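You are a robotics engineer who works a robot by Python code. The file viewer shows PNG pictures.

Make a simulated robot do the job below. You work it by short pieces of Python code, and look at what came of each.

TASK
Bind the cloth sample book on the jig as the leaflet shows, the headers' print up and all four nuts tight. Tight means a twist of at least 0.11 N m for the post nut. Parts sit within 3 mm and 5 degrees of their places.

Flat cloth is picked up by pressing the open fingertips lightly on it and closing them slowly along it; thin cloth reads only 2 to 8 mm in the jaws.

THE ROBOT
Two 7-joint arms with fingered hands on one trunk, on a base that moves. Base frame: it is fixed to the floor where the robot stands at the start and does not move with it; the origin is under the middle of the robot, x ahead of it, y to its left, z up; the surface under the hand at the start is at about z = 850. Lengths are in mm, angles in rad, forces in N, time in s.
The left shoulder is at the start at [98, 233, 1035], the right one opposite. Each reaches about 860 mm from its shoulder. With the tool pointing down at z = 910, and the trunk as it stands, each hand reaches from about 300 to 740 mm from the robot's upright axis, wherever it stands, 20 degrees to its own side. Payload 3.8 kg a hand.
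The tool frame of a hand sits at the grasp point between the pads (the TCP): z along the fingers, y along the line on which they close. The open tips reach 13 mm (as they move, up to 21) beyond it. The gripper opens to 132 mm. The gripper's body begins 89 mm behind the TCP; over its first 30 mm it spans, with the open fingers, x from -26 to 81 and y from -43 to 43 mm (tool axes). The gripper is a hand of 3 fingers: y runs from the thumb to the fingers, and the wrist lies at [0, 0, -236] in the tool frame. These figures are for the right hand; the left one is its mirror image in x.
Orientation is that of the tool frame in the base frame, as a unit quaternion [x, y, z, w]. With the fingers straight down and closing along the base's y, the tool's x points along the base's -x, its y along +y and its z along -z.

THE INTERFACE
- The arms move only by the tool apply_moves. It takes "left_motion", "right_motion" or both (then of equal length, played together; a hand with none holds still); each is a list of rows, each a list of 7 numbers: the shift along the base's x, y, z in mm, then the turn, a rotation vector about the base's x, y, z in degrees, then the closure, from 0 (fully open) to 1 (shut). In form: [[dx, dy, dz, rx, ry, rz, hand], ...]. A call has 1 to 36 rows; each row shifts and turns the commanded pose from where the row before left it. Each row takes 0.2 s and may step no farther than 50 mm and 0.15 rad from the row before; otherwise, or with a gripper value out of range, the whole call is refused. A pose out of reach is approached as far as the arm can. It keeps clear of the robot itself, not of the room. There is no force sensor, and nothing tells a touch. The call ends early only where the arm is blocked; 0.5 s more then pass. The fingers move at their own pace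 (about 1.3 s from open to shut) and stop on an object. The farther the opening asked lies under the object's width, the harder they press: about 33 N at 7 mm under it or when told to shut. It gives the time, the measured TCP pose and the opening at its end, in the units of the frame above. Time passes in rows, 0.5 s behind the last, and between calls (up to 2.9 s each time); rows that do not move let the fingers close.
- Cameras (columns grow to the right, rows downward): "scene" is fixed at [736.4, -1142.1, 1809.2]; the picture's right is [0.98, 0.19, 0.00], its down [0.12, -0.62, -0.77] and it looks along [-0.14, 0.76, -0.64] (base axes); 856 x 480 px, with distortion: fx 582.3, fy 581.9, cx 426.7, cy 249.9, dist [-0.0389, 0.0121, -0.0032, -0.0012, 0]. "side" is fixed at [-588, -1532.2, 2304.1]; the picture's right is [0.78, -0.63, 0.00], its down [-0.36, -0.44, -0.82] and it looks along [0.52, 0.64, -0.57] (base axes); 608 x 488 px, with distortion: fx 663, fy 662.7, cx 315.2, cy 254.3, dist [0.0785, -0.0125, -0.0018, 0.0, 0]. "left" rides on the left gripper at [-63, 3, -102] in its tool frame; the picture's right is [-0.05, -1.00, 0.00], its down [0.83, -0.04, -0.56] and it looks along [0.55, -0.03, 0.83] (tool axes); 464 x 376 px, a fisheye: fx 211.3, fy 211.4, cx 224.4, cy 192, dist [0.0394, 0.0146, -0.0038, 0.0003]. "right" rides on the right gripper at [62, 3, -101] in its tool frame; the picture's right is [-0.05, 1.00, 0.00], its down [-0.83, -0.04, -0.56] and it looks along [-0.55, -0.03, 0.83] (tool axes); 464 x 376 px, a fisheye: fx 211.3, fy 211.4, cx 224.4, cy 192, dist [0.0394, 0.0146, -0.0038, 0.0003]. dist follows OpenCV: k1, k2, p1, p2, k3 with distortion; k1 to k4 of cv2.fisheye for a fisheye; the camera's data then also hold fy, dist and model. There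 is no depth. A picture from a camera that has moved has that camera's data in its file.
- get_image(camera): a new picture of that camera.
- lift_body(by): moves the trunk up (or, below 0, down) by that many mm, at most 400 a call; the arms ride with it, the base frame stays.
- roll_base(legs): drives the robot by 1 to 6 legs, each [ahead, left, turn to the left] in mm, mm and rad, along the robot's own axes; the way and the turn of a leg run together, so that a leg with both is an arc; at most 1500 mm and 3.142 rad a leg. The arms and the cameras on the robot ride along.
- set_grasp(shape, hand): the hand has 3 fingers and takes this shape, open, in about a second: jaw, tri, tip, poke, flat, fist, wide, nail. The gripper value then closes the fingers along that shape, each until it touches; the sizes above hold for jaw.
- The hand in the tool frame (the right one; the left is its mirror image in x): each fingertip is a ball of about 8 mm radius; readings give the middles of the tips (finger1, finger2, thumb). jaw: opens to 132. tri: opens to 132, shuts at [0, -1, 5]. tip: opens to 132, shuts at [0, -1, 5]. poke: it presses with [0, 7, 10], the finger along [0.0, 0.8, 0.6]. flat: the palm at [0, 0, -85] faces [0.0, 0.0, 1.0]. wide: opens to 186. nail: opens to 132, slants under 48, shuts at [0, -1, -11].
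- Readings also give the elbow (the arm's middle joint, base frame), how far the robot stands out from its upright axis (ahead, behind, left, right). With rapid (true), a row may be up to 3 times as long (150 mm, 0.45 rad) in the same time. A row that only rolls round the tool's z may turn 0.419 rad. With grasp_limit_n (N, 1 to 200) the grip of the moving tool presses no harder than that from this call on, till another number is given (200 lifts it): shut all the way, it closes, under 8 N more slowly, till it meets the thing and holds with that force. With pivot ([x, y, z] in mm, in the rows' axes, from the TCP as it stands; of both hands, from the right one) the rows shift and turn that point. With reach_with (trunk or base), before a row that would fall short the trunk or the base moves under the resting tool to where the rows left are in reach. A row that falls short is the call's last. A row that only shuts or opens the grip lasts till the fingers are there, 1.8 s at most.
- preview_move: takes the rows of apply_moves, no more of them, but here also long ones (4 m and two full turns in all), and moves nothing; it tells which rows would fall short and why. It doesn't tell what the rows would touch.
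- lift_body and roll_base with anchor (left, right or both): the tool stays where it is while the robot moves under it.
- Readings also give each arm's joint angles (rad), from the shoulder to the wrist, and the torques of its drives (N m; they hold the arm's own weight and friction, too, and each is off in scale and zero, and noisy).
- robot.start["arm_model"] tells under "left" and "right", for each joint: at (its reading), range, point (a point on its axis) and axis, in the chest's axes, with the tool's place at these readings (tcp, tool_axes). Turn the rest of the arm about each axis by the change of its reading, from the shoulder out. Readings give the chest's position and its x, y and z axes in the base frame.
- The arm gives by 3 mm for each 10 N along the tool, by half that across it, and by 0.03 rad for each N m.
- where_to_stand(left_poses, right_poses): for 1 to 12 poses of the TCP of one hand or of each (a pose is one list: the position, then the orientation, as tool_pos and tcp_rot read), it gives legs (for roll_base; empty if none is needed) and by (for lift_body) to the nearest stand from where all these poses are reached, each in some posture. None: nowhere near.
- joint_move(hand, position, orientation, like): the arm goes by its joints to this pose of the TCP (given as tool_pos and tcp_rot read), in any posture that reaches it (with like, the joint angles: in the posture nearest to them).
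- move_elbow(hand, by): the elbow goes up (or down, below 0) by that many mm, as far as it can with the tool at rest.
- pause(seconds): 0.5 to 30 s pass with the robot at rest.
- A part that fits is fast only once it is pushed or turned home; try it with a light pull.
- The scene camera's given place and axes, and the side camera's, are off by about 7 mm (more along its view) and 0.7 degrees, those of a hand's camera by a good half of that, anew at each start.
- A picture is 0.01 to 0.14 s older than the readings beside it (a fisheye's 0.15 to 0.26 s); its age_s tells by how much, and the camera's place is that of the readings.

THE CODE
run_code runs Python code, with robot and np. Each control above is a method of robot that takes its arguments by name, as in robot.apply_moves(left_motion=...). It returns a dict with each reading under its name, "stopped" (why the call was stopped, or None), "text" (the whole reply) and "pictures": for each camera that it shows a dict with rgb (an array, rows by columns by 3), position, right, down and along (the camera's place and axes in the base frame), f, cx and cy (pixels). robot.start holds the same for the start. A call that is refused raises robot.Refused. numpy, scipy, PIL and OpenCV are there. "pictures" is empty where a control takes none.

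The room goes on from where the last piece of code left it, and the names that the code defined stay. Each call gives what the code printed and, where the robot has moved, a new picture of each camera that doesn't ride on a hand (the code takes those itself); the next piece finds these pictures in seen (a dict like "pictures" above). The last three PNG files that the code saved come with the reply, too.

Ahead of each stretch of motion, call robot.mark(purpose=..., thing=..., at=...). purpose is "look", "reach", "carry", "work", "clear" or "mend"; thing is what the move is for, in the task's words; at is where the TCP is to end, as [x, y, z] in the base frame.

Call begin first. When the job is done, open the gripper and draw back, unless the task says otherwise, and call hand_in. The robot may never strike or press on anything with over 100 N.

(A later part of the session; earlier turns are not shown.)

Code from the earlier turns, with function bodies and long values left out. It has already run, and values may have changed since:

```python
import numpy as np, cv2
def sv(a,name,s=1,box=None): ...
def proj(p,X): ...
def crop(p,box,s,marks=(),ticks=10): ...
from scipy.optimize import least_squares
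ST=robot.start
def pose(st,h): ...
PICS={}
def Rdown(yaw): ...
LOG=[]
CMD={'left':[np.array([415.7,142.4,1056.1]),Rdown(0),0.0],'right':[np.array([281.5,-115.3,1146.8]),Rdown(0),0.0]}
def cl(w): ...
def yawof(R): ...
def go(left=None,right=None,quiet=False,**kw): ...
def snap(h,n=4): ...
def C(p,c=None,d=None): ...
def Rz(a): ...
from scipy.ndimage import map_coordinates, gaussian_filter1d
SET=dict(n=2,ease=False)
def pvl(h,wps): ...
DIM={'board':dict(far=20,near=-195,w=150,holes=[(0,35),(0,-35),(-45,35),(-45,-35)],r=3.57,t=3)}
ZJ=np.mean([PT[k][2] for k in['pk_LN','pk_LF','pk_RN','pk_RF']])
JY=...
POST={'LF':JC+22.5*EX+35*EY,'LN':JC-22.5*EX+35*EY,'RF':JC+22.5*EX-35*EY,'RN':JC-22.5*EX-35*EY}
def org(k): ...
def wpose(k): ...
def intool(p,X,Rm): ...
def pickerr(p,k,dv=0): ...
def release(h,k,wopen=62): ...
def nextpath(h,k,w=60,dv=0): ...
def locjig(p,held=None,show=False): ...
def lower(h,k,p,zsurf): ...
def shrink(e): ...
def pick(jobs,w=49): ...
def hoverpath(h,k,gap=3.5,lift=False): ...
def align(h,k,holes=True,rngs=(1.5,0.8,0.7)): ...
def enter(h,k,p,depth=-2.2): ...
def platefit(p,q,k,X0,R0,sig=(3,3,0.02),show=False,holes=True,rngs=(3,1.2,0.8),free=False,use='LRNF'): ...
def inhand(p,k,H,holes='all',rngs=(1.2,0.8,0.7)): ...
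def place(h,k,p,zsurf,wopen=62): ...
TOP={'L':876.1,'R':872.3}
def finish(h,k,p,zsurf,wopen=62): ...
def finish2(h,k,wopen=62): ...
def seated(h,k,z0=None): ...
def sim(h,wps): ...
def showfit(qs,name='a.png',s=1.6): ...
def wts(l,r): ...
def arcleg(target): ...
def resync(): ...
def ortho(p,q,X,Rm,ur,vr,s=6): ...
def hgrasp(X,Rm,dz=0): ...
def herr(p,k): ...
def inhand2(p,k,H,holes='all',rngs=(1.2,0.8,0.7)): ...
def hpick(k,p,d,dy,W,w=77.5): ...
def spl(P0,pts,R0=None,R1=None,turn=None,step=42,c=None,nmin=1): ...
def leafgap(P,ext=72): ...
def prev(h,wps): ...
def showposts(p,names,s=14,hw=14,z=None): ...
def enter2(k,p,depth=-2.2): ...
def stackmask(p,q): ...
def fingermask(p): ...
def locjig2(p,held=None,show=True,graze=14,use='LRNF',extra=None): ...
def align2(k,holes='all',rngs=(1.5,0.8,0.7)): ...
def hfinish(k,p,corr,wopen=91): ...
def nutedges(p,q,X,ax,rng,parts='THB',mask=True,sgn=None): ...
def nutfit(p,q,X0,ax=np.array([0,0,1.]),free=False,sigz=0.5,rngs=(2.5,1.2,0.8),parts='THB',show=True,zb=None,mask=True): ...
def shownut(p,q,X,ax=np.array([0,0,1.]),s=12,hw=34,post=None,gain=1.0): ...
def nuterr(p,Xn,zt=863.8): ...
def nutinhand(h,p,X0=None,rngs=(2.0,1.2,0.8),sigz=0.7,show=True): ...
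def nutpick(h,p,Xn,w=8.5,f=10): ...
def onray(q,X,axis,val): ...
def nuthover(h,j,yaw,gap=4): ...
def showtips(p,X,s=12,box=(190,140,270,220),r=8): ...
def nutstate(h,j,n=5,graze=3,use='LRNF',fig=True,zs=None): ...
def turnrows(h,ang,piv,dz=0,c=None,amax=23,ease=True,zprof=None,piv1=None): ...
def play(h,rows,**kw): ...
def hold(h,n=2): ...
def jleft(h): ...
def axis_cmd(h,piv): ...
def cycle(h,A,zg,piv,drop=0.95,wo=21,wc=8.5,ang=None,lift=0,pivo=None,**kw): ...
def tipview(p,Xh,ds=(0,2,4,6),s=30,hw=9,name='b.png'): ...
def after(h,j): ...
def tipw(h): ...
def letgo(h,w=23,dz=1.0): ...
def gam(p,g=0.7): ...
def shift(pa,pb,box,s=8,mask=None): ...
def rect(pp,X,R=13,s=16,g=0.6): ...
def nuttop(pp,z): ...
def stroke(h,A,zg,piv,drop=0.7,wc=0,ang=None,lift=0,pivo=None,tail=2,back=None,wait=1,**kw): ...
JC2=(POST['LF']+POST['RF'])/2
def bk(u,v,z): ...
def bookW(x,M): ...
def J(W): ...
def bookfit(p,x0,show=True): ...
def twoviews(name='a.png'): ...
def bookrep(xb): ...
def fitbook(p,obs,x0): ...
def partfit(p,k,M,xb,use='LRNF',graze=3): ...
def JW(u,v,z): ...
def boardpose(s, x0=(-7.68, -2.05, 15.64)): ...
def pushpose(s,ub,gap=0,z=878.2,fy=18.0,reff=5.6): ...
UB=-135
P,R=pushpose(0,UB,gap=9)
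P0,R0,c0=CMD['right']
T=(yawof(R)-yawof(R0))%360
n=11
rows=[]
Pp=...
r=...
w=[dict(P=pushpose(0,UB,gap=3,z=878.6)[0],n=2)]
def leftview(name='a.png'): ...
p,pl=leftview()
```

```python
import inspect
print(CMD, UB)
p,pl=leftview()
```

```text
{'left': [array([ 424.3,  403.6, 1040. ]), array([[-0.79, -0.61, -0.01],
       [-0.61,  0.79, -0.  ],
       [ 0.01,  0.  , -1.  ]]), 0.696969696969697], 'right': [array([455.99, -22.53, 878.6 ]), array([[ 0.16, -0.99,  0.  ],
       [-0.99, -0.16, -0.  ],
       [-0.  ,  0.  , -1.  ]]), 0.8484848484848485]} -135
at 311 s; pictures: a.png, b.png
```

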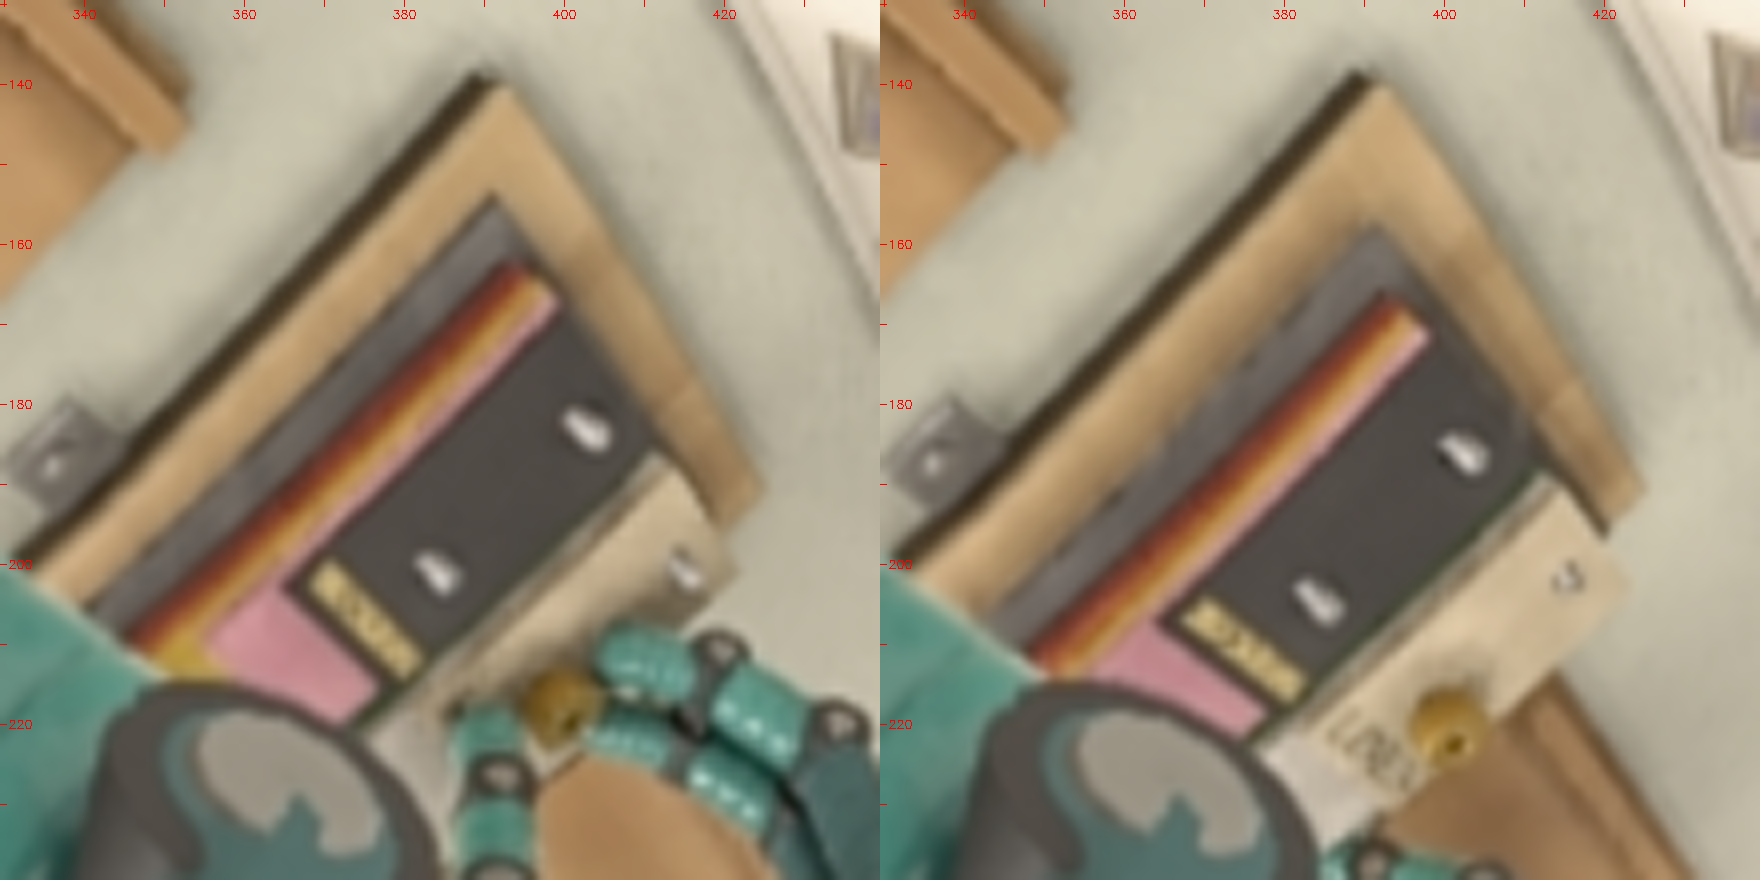

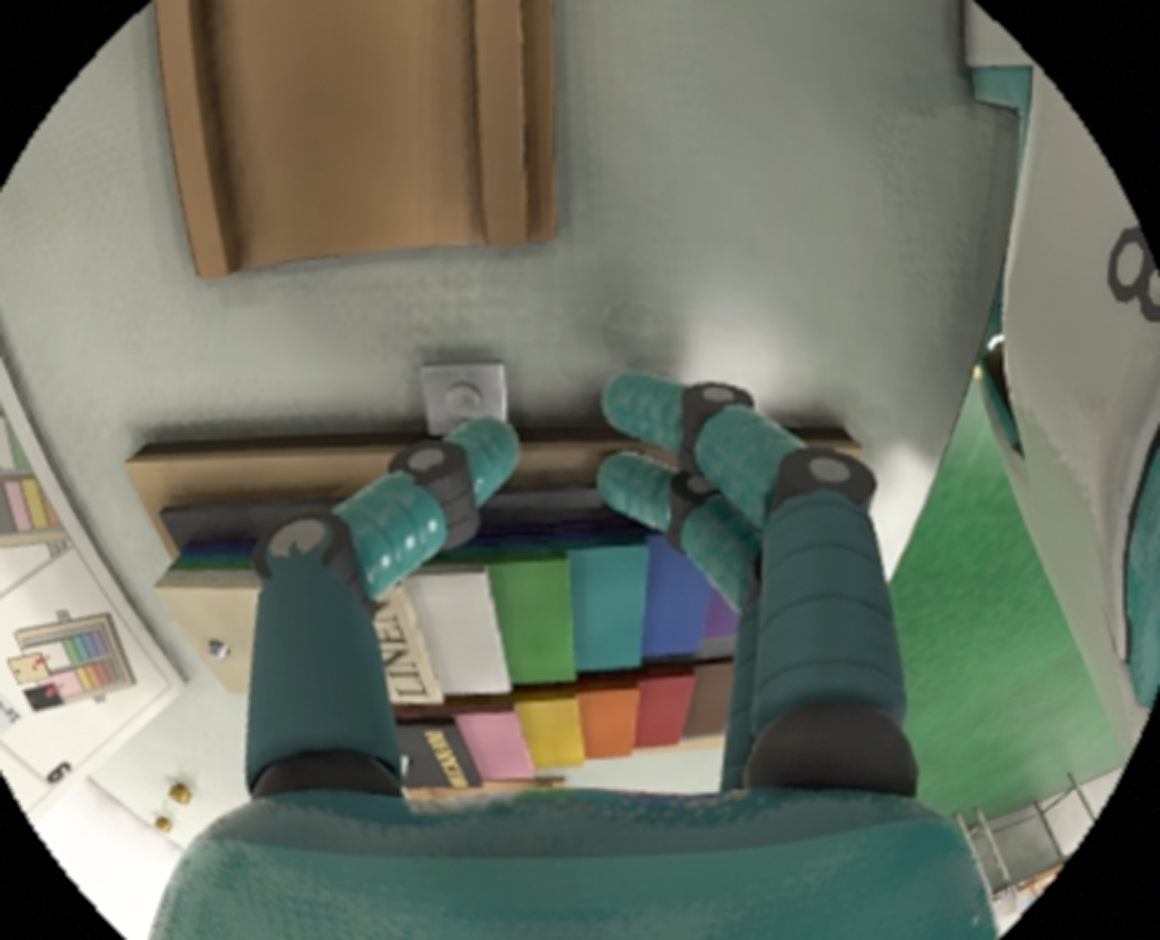

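```python
P,R=pushpose(0.97,UB,gap=0,z=878.6); print(P,yawof(R))
robot.mark(purpose='mend',thing='back board (turn the book back so the post heads drop into their pockets)',at=[float(x) for x in P])
go(right=[dict(P=P,R=R,n=4),SET])
p,pl=leftview()
```

```text
[453.34 -18.95 878.6 ] 97.58950460155766
right t 312.5 pos [451.6 -20.1 879.3] err [-1.74 -1.15  0.7 ] rot err [ 0.31  0.18 -0.37] yaw 97.2 w 20.5 tips [[12.3, 18.5, 4.4], [-11.7, 18.0, 5.5], [0.2, -20.6, 3.8]] q [1.655, 0.534, -1.19, 2.311, 1.449, -1.723, -0.649] tau [12.28, 1.3, 4.77, 0.37, -0.26, 0.25, 0.05] stop None
at 313 s; pictures: scene, side, a.png, b.png
```

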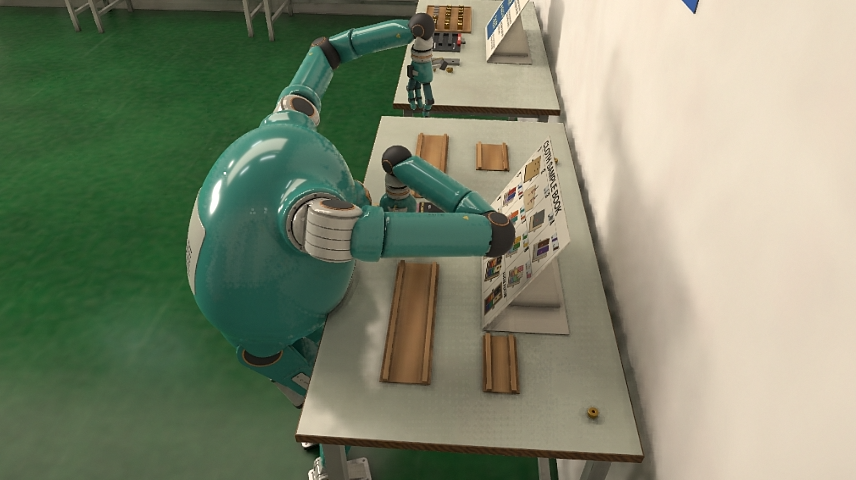

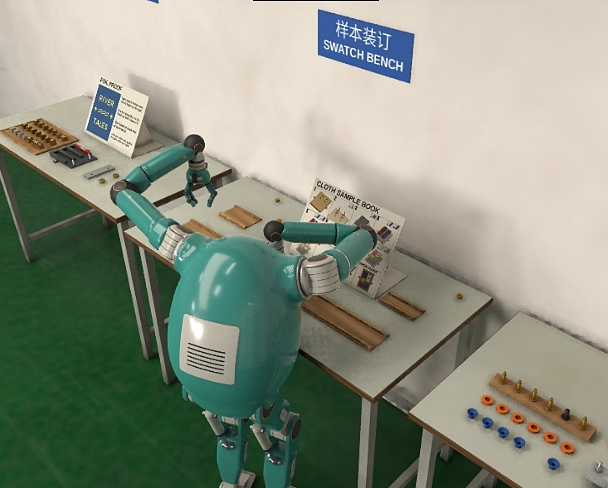

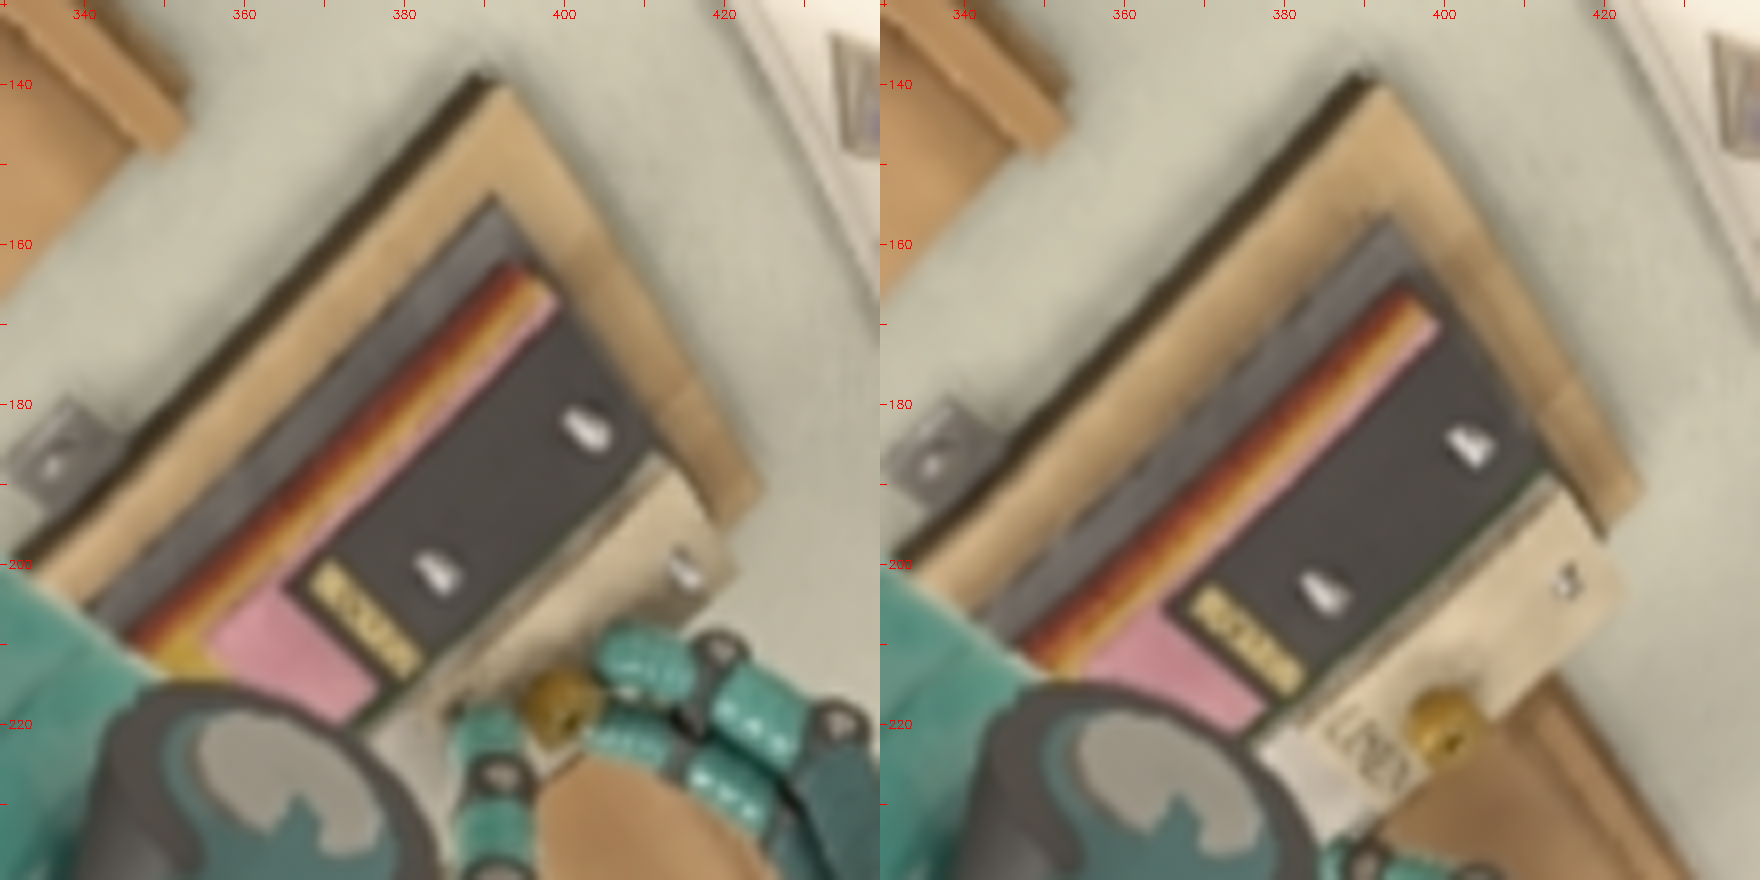

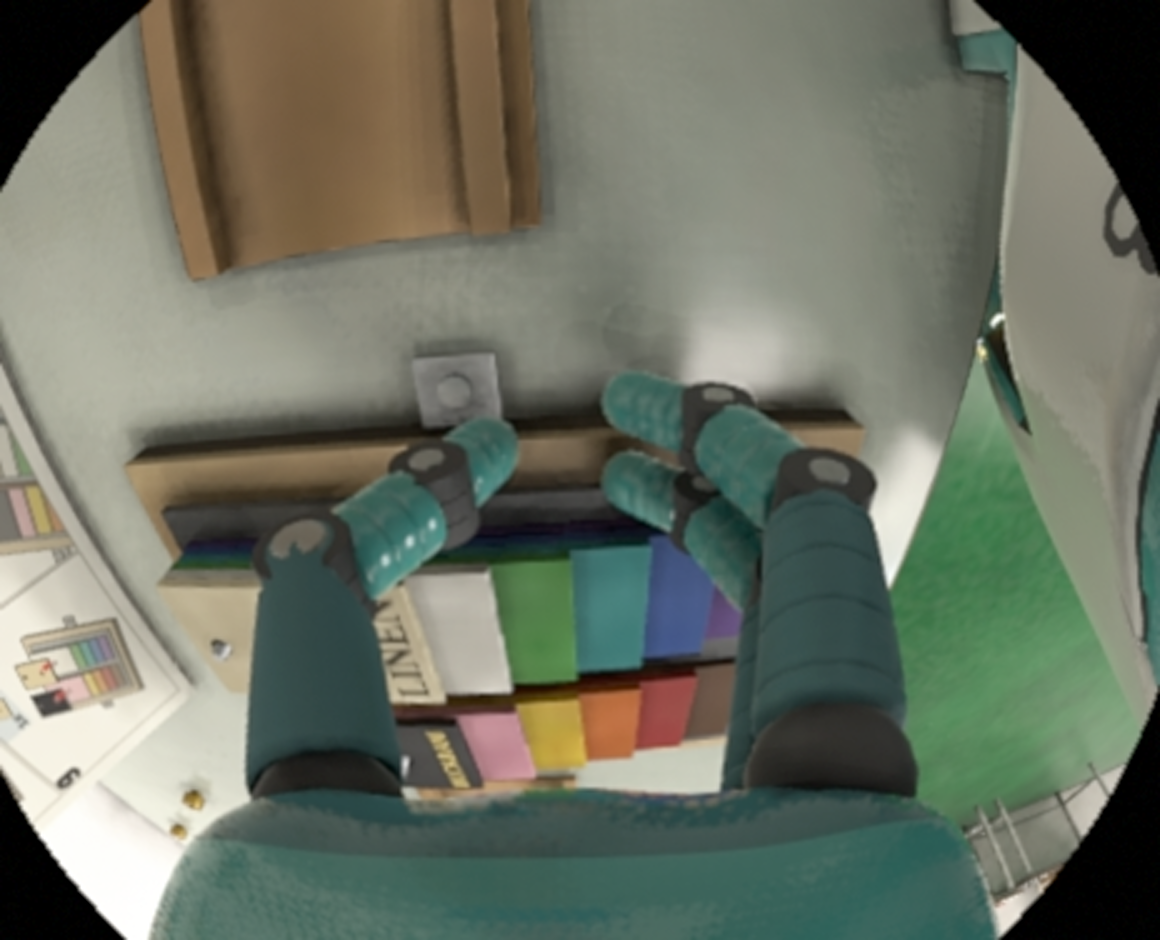

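```python
for L in LOG[-6:]:
    print(L['clock'],L['right_tool_pos'],L['right_joint torques'],L['right_fingertips'])
PICS['Lnow']=pl; PICS['Rnow']=p
print(pl['position'],PICS['L149']['position'],pl['along'],PICS['L149']['along'])
```

```text
301.8 [501.5, 58.5, 920.2] [13.06, 4.09, 3.97, -0.4, -0.42, -1.11, 0.04] [[11.3, 21.1, 5.0], [-12.2, 16.9, 3.4], [-0.1, -21.3, 3.7]]
303.5 [503.8, 58.2, 958.5] [14.17, 3.46, 6.2, -0.41, 0.02, -0.11, 0.07] [[11.3, 21.1, 5.0], [-11.5, 21.4, 6.7], [-0.1, -21.3, 3.7]]
306.2 [481.0, -53.8, 932.9] [12.14, 2.11, 4.5, -0.45, -0.07, -0.04, 0.09] [[12.3, 18.5, 4.4], [-12.5, 18.3, 5.5], [0.2, -20.6, 3.8]]
307.5 [481.1, -53.0, 880.3] [12.31, 3.1, 4.93, 1.02, -0.02, -0.05, 0.07] [[12.3, 18.5, 4.4], [-12.5, 18.3, 5.5], [0.2, -20.6, 3.8]]
311.0 [454.6, -22.6, 878.8] [12.21, 2.27, 4.85, 0.28, -0.46, 0.22, 0.09] [[12.3, 18.5, 4.4], [-12.2, 17.4, 4.5], [0.2, -20.6, 3.8]]
312.5 [451.6, -20.1, 879.3] [12.28, 1.3, 4.77, 0.37, -0.26, 0.25, 0.05] [[12.3, 18.5, 4.4], [-11.7, 18.0, 5.5], [0.2, -20.6, 3.8]]
[ 472.2  446.2 1142. ] [ 473.7  446.4 1142.4] [-0.42 -0.36 -0.83] [-0.42 -0.37 -0.83]
at 313 s; pictures: none, as the robot has not moved
```

```python
ref=PICS['L149']
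boxes={'jigcorner':(380,134,404,152),'bracket':(331,178,347,197),'jigR':(417,180,428,196),'boardFL':(386,151,397,161),'hdrLFL':(393,160,402,170),'LFtip':(398,178,409,189),'LNtip':(379,196,390,206),'labelL':(364,197,374,208),'pinkcorner':(352,204,360,214),'hdrRFL':(407,183,416,193),'labelR':(377,208,386,218)}
def shifts(pl):
    out={}
    for k,b in boxes.items():
        x,e=shift(ref,pl,b); out[k]=x[:2]; print(k,x,e)
    return out
sh=shifts(pl)
q=C(ref)
for nm,X in (('LFtip',np.r_[POST['LF'][:2],901.3]),('LNtip',np.r_[POST['LN'][:2],901.3]),('boardFL',JW(20,75,ZJ+3))):
    u0=proj(q,X)[0]; print(nm,u0.round(1),'du',(proj(q,X+Rz(JY)@[1,0,0])[0]-u0).round(2),'dv',(proj(q,X+Rz(JY)@[0,1,0])[0]-u0).round(2),'dz',(proj(q,X+[0,0,1])[0]-u0).round(2))
```

```text
jigcorner [-0.05 -0.05  0.99 -0.08] 2.37
bracket [-0.01 -0.05  0.98  2.3 ] 2.46
jigR [-0.01  0.01  0.7  30.75] 5.46
boardFL [ 0.06 -0.02  1.04 -6.71] 14.97
hdrLFL [ 0.25  2.6   0.82 24.68] 12.5
LFtip [0.12 1.71 0.97 1.83] 7.75
LNtip [0.53 2.51 0.92 4.99] 4.37
labelL [0.04 2.75 0.97 2.2 ] 5.85
pinkcorner [-0.25  0.56  0.66 54.66] 10.17
hdrRFL [-0.08  0.45  1.02 18.83] 23.53
labelR [0.42 2.18 0.85 9.29] 11.25
LFtip [404.1 184.6] du [ 0.4  -0.41] dv [-0.2  -0.28] dz [0.35 0.32]
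LNtip [385.7 202.9] du [ 0.41 -0.4 ] dv [-0.22 -0.25] dz [0.31 0.35]
boardFL [391.2 153.9] du [ 0.39 -0.43] dv [-0.24 -0.33] dz [0.35 0.26]
at 313 s; pictures: none, as the robot has not moved
```

```python
P,R=pushpose(1.055,UB,gap=0,z=878.4); P=P+Rz(JY)@[0.8,0,0]; print(P,yawof(R))
robot.mark(purpose='mend',thing='back board (turn the book back so the post heads drop into their pockets)',at=[float(x) for x in P])
go(right=[dict(P=P,R=R,n=4),SET])
p,pl=leftview(); sh=shifts(pl)
```

```text
[452.42 -16.3  878.4 ] 96.26010460155769
right t 314.4 pos [452.  -15.8 878.8] err [-0.42  0.5   0.4 ] rot err [ 0.23  0.26 -0.58] yaw 95.7 w 22.2 tips [[12.3, 18.5, 4.4], [-11.7, 20.4, 5.0], [0.1, -19.1, 3.6]] q [1.655, 0.525, -1.192, 2.3, 1.443, -1.723, -0.625] tau [11.79, 1.55, 4.88, 0.42, -0.33, 0.2, 0.02] stop None
jigcorner [-0.07 -0.1   1.   -2.09] 3.06
bracket [-0.01 -0.1   0.98  1.79] 3.8
jigR [ 0.02 -0.14  0.75 19.61] 5.28
boardFL [ 0.07 -0.04  1.03  1.05] 16.24
hdrLFL [ 0.96  0.17  0.64 36.79] 20.33
LFtip [0.97 0.72 0.81 9.15] 12.26
LNtip [ 0.44  0.37  0.7  18.7 ] 18.65
labelL [ 1.76  1.28  0.98 -0.12] 5.9
pinkcorner [ 0.01  0.18  0.62 56.13] 10.55
hdrRFL [0.99 0.59 0.96 3.7 ] 10.5
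labelR [0.94 0.32 0.86 7.15] 11.63
at 314 s; pictures: scene, side, a.png, b.png
```

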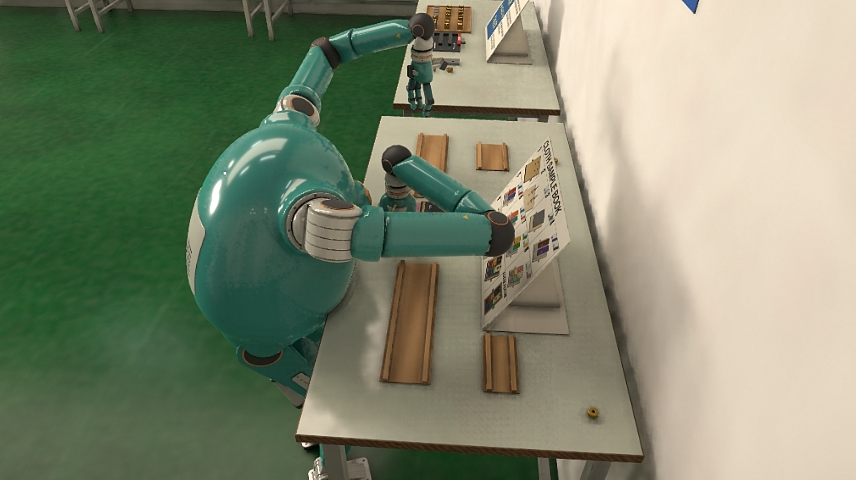

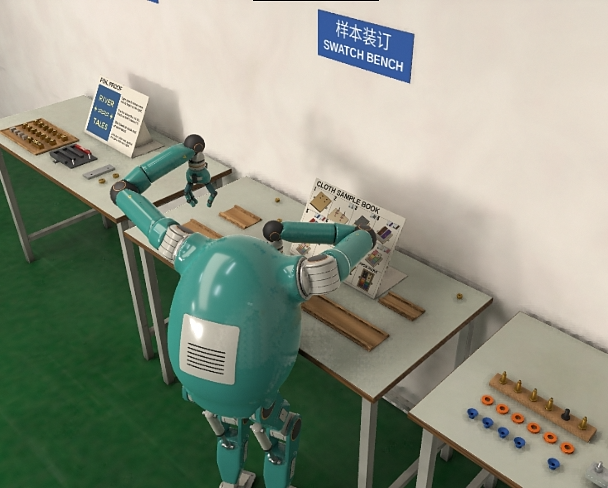

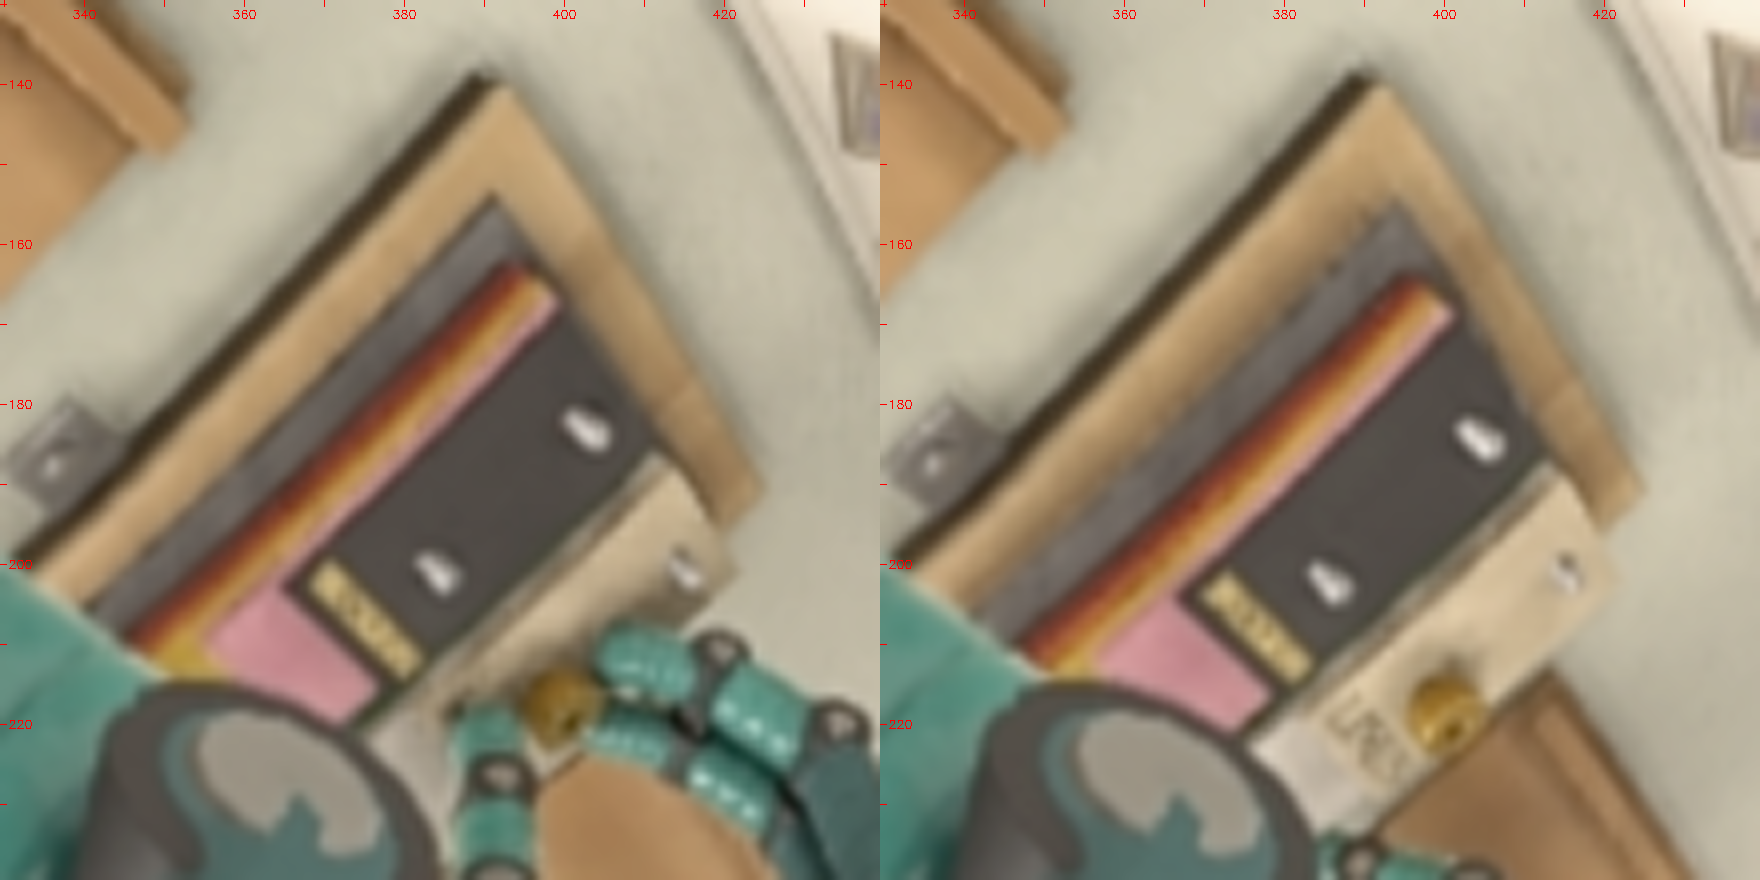

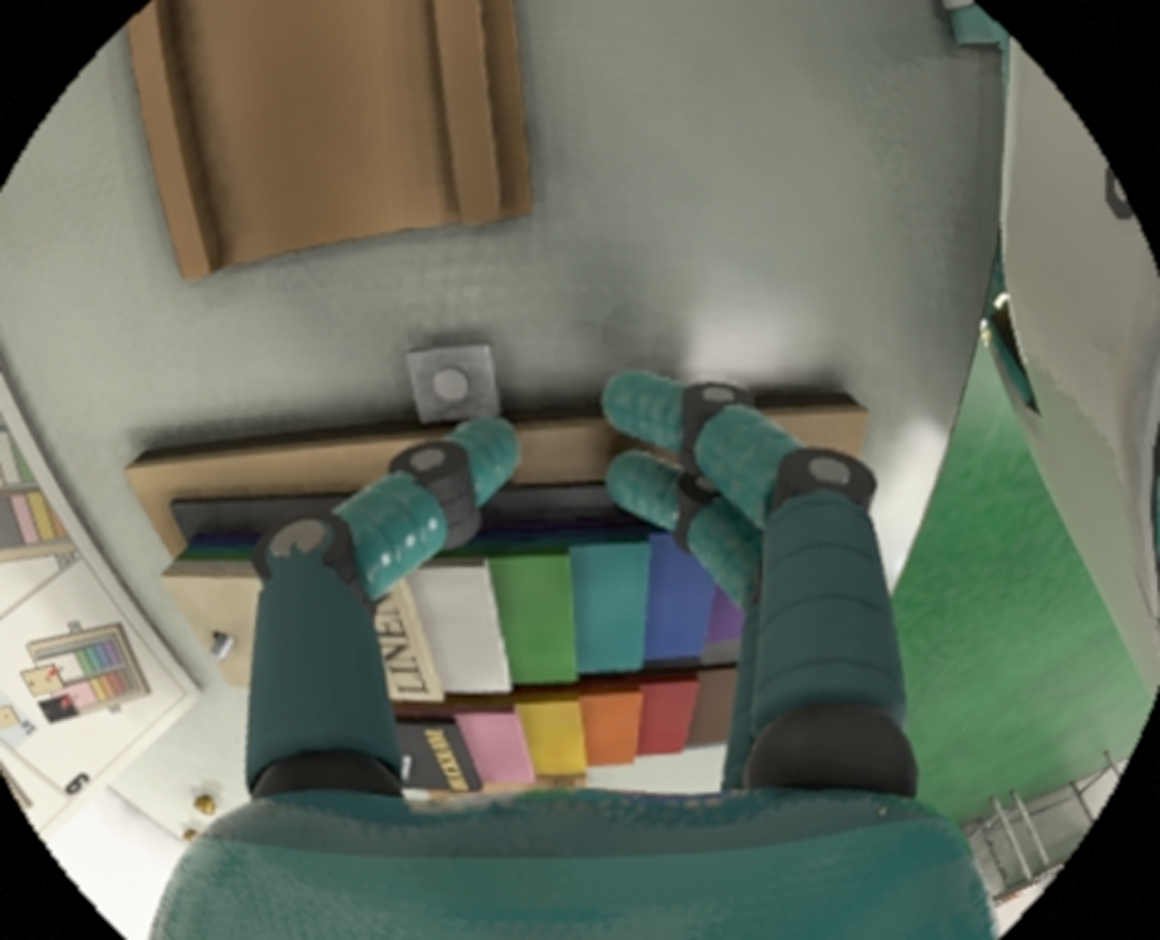

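```python
def shift2(pa,pb,box,inits=((0,0),(1.5,1.2),(2,2))):
    ga=cv2.cvtColor(pa['rgb'],cv2.COLOR_RGB2GRAY).astype(np.float32); gb=cv2.cvtColor(pb['rgb'],cv2.COLOR_RGB2GRAY).astype(np.float32)
    Y,X=np.mgrid[box[1]:box[3]:0.5,box[0]:box[2]:0.5]; a=map_coordinates(ga,[Y,X],order=3); best=None
    gbf=__import__('scipy.ndimage').ndimage.spline_filter(gb,3)
    def f(x): b=map_coordinates(gbf,[Y+x[1],X+x[0]],order=3,prefilter=False); return (a-(b*x[2]+x[3])).ravel()
    for i in inits:
        so=least_squares(f,[i[0]+.01,i[1]+.01,1,0],diff_step=1e-3,x_scale=[1,1,.1,10])
        if best is None or so.cost<best.cost: best=so
    return best.x.round(2),np.std(best.fun).round(1)
def shifts(pl):
    out={}
    for k,b in boxes.items():
        x,e=shift2(ref,pl,b); out[k]=x[:2]; print(k,x,e)
    return out
pl=snap('left',30); sh=shifts(pl)
sv(np.hstack([crop(gam(ref,0.7),(372,140,428,212),14),crop(gam(pl,0.7),(372,140,428,212),14)]),'a.png')
sv(np.hstack([crop(gam(ref,0.7),(335,165,395,225),14),crop(gam(pl,0.7),(335,165,395,225),14)]),'b.png')
```

```text
jigcorner [-0.09 -0.15  1.01 -1.89] 3.0
bracket [ 0.01 -0.14  0.99  1.97] 3.8
jigR [-0.12 -0.99  0.79 16.9 ] 3.8
boardFL [  2.56   0.51   1.18 -12.49] 9.7
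hdrLFL [ 1.94  1.37  0.87 14.96] 10.5
LFtip [1.58 1.22 0.88 3.99] 4.1
LNtip [1.45 1.38 0.91 3.91] 3.7
labelL [1.83 1.35 0.99 0.2 ] 5.6
pinkcorner [  3.74   0.46   1.13 -24.57] 5.1
hdrRFL [1.32 1.13 0.96 0.07] 5.5
labelR [1.23 0.65 0.88 4.8 ] 9.1
at 314 s; pictures: a.png, b.png
```

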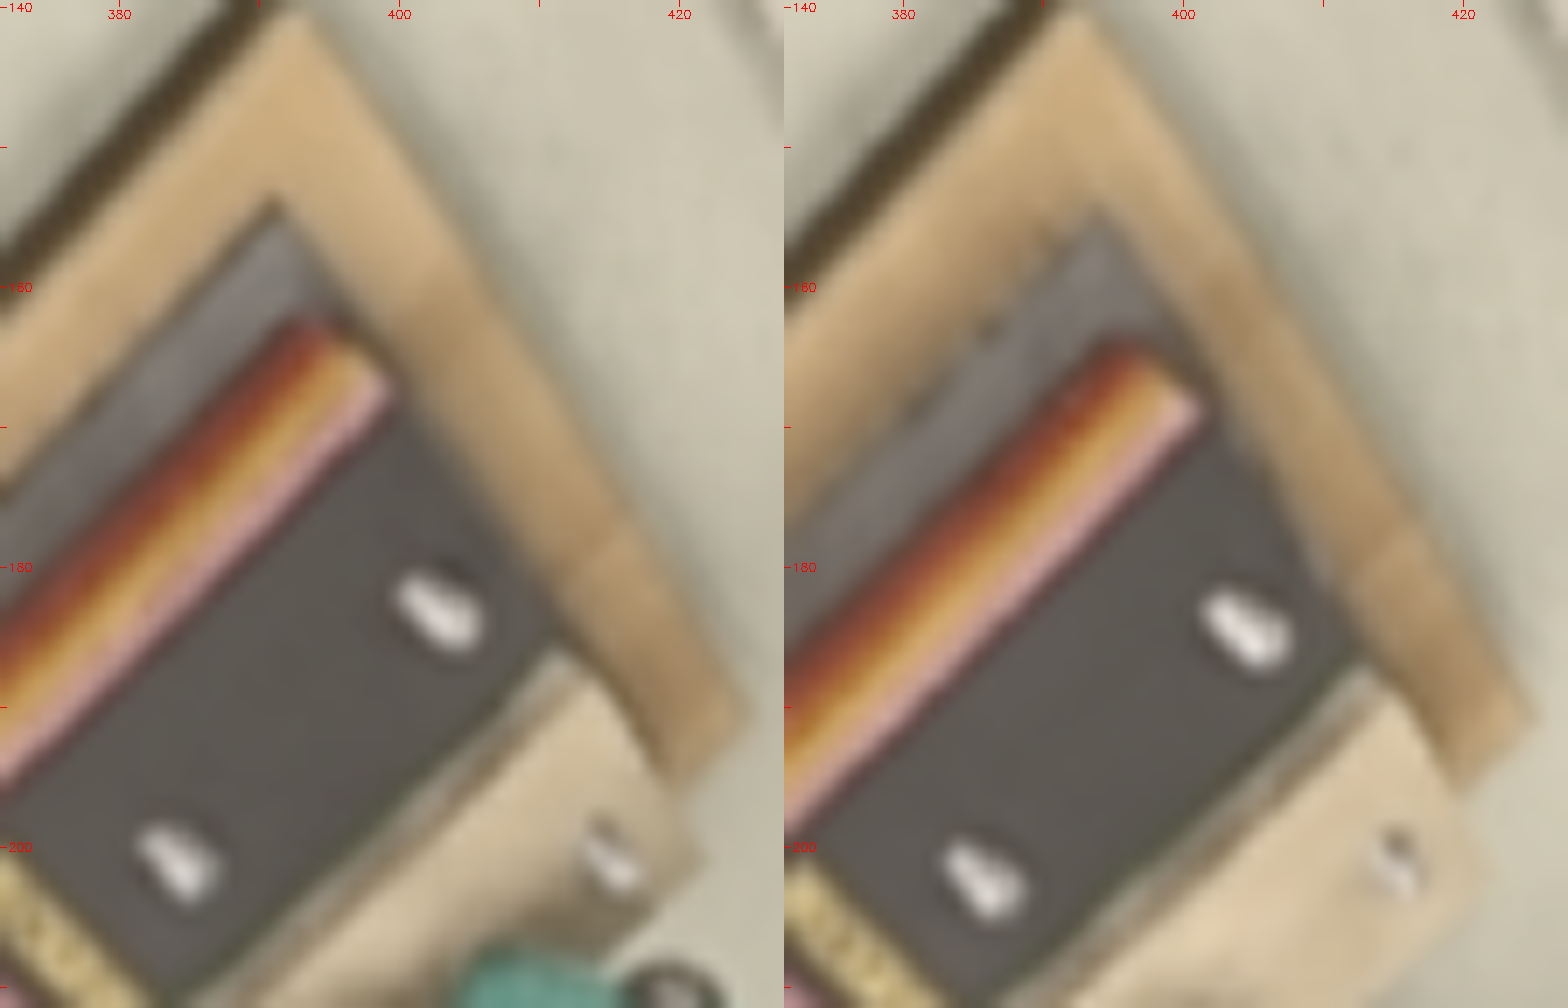

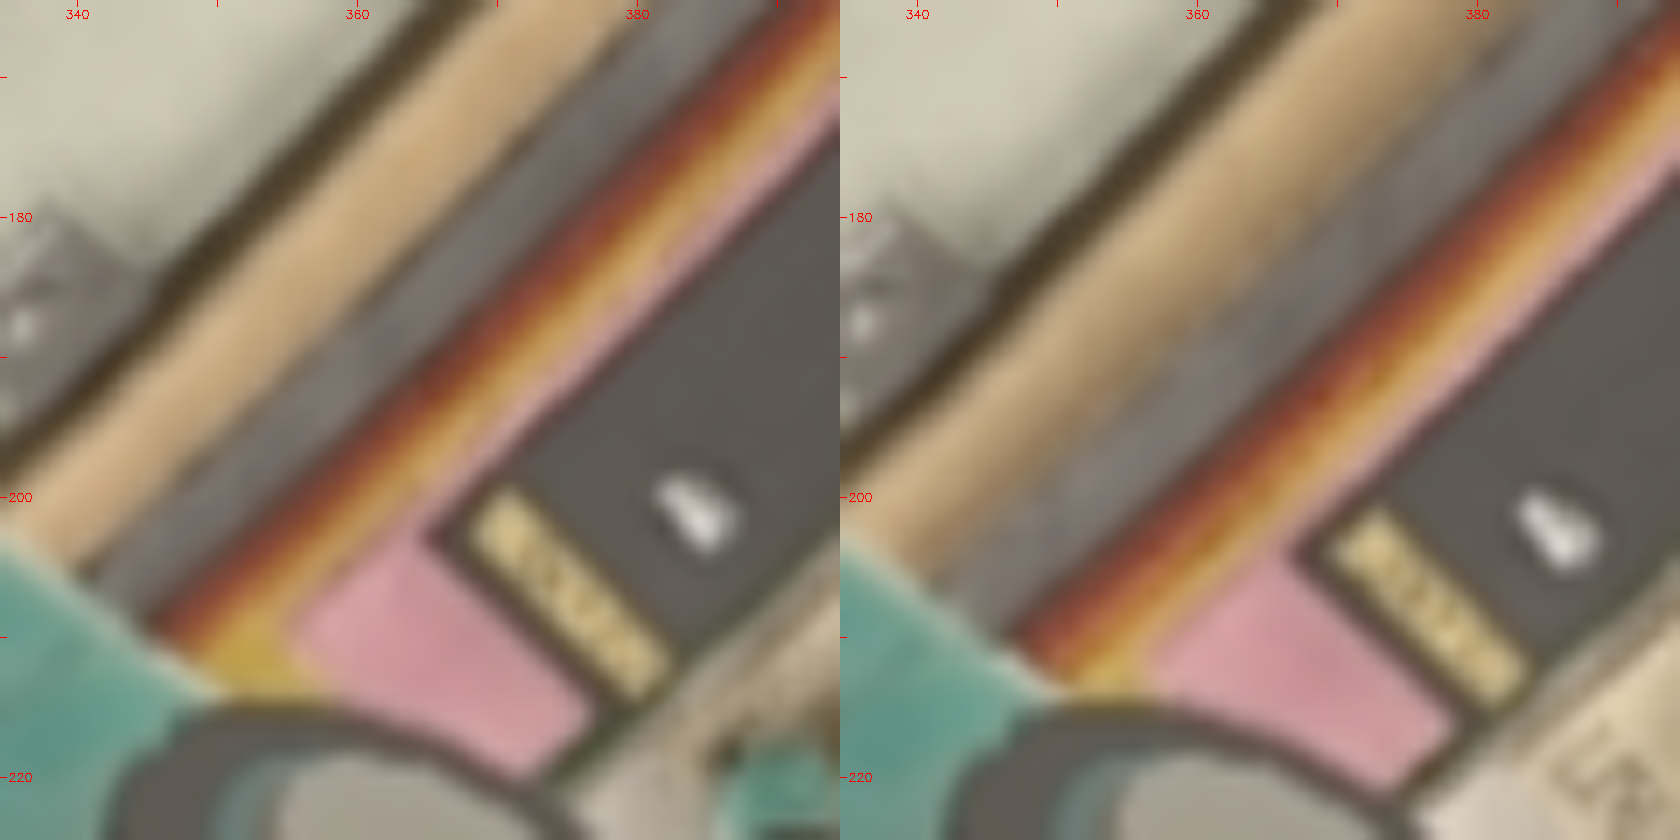

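```python
print(DIM, TOP)
p=snap('right',16)
def rectJ(pp,z,u0,u1,v0,v1,s=6,g=0.7):
    U,V=np.meshgrid(np.arange(u0,u1,1/s),np.arange(v1,v0,-1/s)); Pw=JC2+np.stack([U,V,0*U],-1)@Rz(JY).T; Pw[...,2]=z
    uv=proj(C(pp),Pw.reshape(-1,3)).reshape(U.shape+(2,)).astype(np.float32)
    im=cv2.remap(gam(pp,g)['rgb'],uv[...,0],uv[...,1],cv2.INTER_CUBIC).copy()
    for u in range(int(np.ceil(u0/20))*20,int(u1),20): cv2.putText(im,str(u),(int((u-u0)*s),12),0,0.4,(255,0,0),1); cv2.line(im,(int((u-u0)*s),0),(int((u-u0)*s),20),(255,0,0),1)
    for v in range(int(np.ceil(v0/5))*5,int(v1),5): cv2.putText(im,str(v),(12,int((v1-v)*s)+4),0,0.4,(255,0,0),1); cv2.line(im,(0,int((v1-v)*s)),(10,int((v1-v)*s)),(255,0,0),1)
    return im
im=rectJ(p,ZJ,-220,50,-110,-50)
sv(im,'a.png',1)
g=im.astype(float)
for u in (20,10,0,-10,-20,-30,-40,-50,-100,-105,-110,-115,-120):
    col=g[:,int((u+220)*6)-6:int((u+220)*6)+6].mean(1); red=col[:,0]; d=np.gradient(__import__('scipy.ndimage').ndimage.gaussian_filter1d(red,2)); vs=-50-np.arange(len(red))/6
    m1=(vs<-70)&(vs>-83); m2=(vs<-84)&(vs>-96)
    print(u,'board edge',vs[m1][np.argmax(d[m1])].round(2),'jig edge',vs[m2][np.argmin(d[m2])].round(2))
print(J(C(p)['position']))
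```

```text
{'board': {'far': 20, 'near': -195, 'w': 150, 'holes': [(0, 35), (0, -35), (-45, 35), (-45, -35)], 'r': 3.57, 't': 3}, 'brown': {'far': 12, 'near': -182.6, 'w': 56, 'holes': [(0, 0), (-45, 0)], 'r': 3.57, 't': 3.9}, 'purple': {'far': 12, 'near': -182.6, 'w': 56, 'holes': [(0, 0), (-45, 0)], 'r': 3.57, 't': 3.9}, 'red': {'far': 12, 'near': -160.4, 'w': 56, 'holes': [(0, 0), (-45, 0)], 'r': 3.57, 't': 3.9}, 'blue': {'far': 12, 'near': -160.4, 'w': 56, 'holes': [(0, 0), (-45, 0)], 'r': 3.57, 't': 3.9}, 'orange': {'far': 12, 'near': -138.3, 'w': 56, 'holes': [(0, 0), (-45, 0)], 'r': 3.57, 't': 3.9}, 'teal': {'far': 12, 'near': -138.3, 'w': 56, 'holes': [(0, 0), (-45, 0)], 'r': 3.57, 't': 3.9}, 'yellow': {'far': 12, 'near': -116.6, 'w': 56, 'holes': [(0, 0), (-45, 0)], 'r': 3.57, 't': 3.9}, 'green': {'far': 12, 'near': -116.6, 'w': 56, 'holes': [(0, 0), (-45, 0)], 'r': 3.57, 't': 3.9}, 'pink': {'far': 12, 'near': -94.6, 'w': 56, 'holes': [(0, 0), (-45, 0)], 'r': 3.57, 't': 3.9}, 'white': {'far': 12, 'near': -94.6, 'w': 56, 'holes': [(0, 0), (-45, 0)], 'r': 3.57, 't': 3.9}, 'black': {'far': 12, 'near': -72.6, 'w': 56, 'holes': [(0, 0), (-45, 0)], 'r': 3.57, 't': 3}, 'linen': {'far': 12, 'near': -72.6, 'w': 56, 'holes': [(0, 0), (-45, 0)], 'r': 3.57, 't': 3}, 'jig': {'far': 37, 'near': -207.5, 'w': 180, 'holes': [], 'r': 3.5, 't': 13}} {'L': 891.7, 'R': 891.8}
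20 board edge -75.67 jig edge -90.33
10 board edge -75.83 jig edge -90.67
0 board edge -75.83 jig edge -90.5
-10 board edge -75.33 jig edge -90.33
-20 board edge -75.33 jig edge -90.33
-30 board edge -74.83 jig edge -90.33
-40 board edge -75.0 jig edge -90.33
-50 board edge -74.33 jig edge -90.17
-100 board edge -74.0 jig edge -94.33
-105 board edge -73.17 jig edge -92.33
-110 board edge -72.83 jig edge -90.17
-115 board edge -72.67 jig edge -92.5
-120 board edge -72.67 jig edge -90.17
[-122.15 -157.08  125.3 ]
at 314 s; pictures: a.png
```

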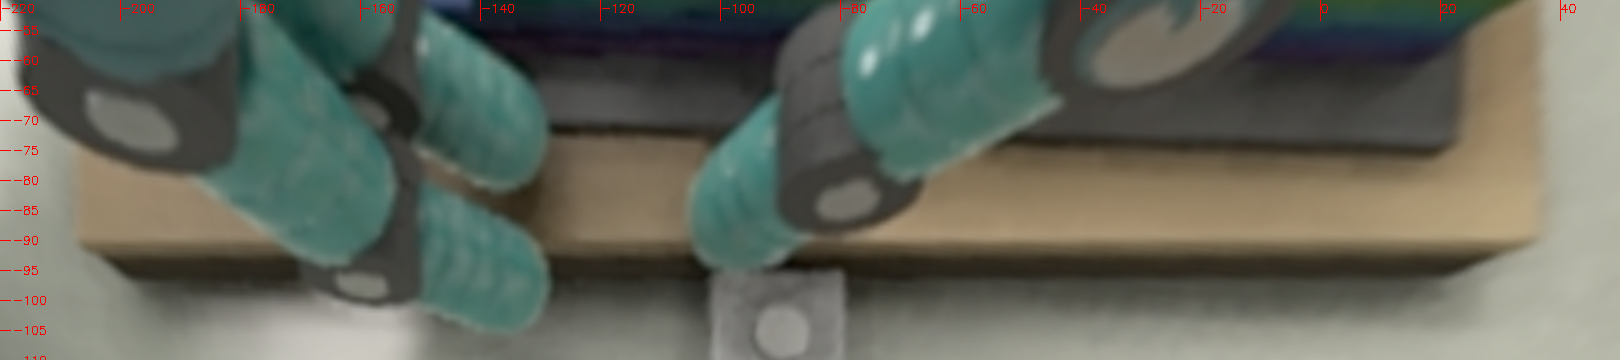

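```python
print(SET)
P,R=pose(ST,'right')
for t in ST['right_fingertips']: print(J(P+R@np.array(t)))
print(J(CMD['right'][0]))
```

```text
{'n': 2, 'ease': False}
[-136.23 -102.09   10.36]
[-137.53  -78.05    9.88]
[-98.33 -90.85  11.06]
[-117.05  -90.84   14.34]
at 314 s; pictures: none, as the robot has not moved
```

```python
Rp=Rdown(JY+90)
def ballpose(u,v,z=878.4): return JW(u,v,z)-Rp@np.array([-12,18.4,0])
wp=[dict(P=ballpose(-128,-85,879.5),n=2),dict(P=ballpose(-10,-85,879.0),R=Rp,n=7),dict(P=ballpose(-8,-81.0),n=3),SET]
prev('right',wp)
robot.mark(purpose='mend',thing='back board (nudge its far end so the left post heads drop into their pockets)',at=[float(x) for x in ballpose(-8,-80)])
go(right=wp)
def edges():
    global p,pl
    p=snap('right',12); pl=snap('left',20)
    im=rectJ(p,ZJ,-220,50,-110,-50); g=im.astype(float); out=[]
    from scipy.ndimage import gaussian_filter1d
    for u in (-180,-160,-140,-120,-100,-80,-60,10,15):
        col=g[:,int((u+220)*6)-6:int((u+220)*6)+6].mean(1); red=col[:,0]; d=np.gradient(gaussian_filter1d(red,2)); vs=-50-np.arange(len(red))/6
        m1=(vs<-68)&(vs>-81); m2=(vs<-85)&(vs>-94)
        out.append((u,round(vs[m1][np.argmax(d[m1])]-vs[m2][np.argmin(d[m2])]-15,1)))
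    print(out); sv(im,'b.png',1)
    P,R=pose(ST,'right'); print('ball',J(P+R@np.array(ST['right_fingertips'][1])))
    s0=shift2(ref,pl,boxes['jigcorner'])[0][:2]
    for k in ('LFtip','LNtip','labelL','hdrRFL'): print(k,shift2(ref,pl,boxes[k])[0][:2]-s0)
    sv(np.hstack([crop(gam(ref,0.8),(330,130,440,240),7),crop(gam(pl,0.8),(330,130,440,240),7)]),'a.png')
edges()
```

```text
16 rows: every row is in reach
right fingertips at the last pose, as now bent (base frame): [[561.0, -17.0, 873.0], [557.0, 7.0, 873.0], [597.0, 0.0, 874.0]]
right t 317.6 pos [578.1  -5.2 877.6] err [-1.06 -2.55 -0.8 ] rot err [ 0.12  0.66 -0.31] yaw 96.8 w 19.8 tips [[12.3, 18.5, 4.4], [-12.3, 17.5, 4.9], [0.1, -19.1, 3.6]] q [1.606, 0.78, -1.129, 2.093, 1.468, -1.67, -1.103] tau [14.21, 2.71, 6.48, -0.11, -0.78, 0.8, -0.03] stop None
[(-180, np.float64(6.3)), (-160, np.float64(5.8)), (-140, np.float64(3.2)), (-120, np.float64(2.7)), (-100, np.float64(2.0)), (-80, np.float64(-5.8)), (-60, np.float64(2.5)), (10, np.float64(-0.7)), (15, np.float64(-1.0))]
ball [ -8.45 -82.98   8.88]
LFtip [1.79 1.32]
LNtip [1.56 1.68]
labelL [2.03 1.58]
hdrRFL [1.44 1.17]
at 318 s; pictures: scene, side, b.png, a.png
```

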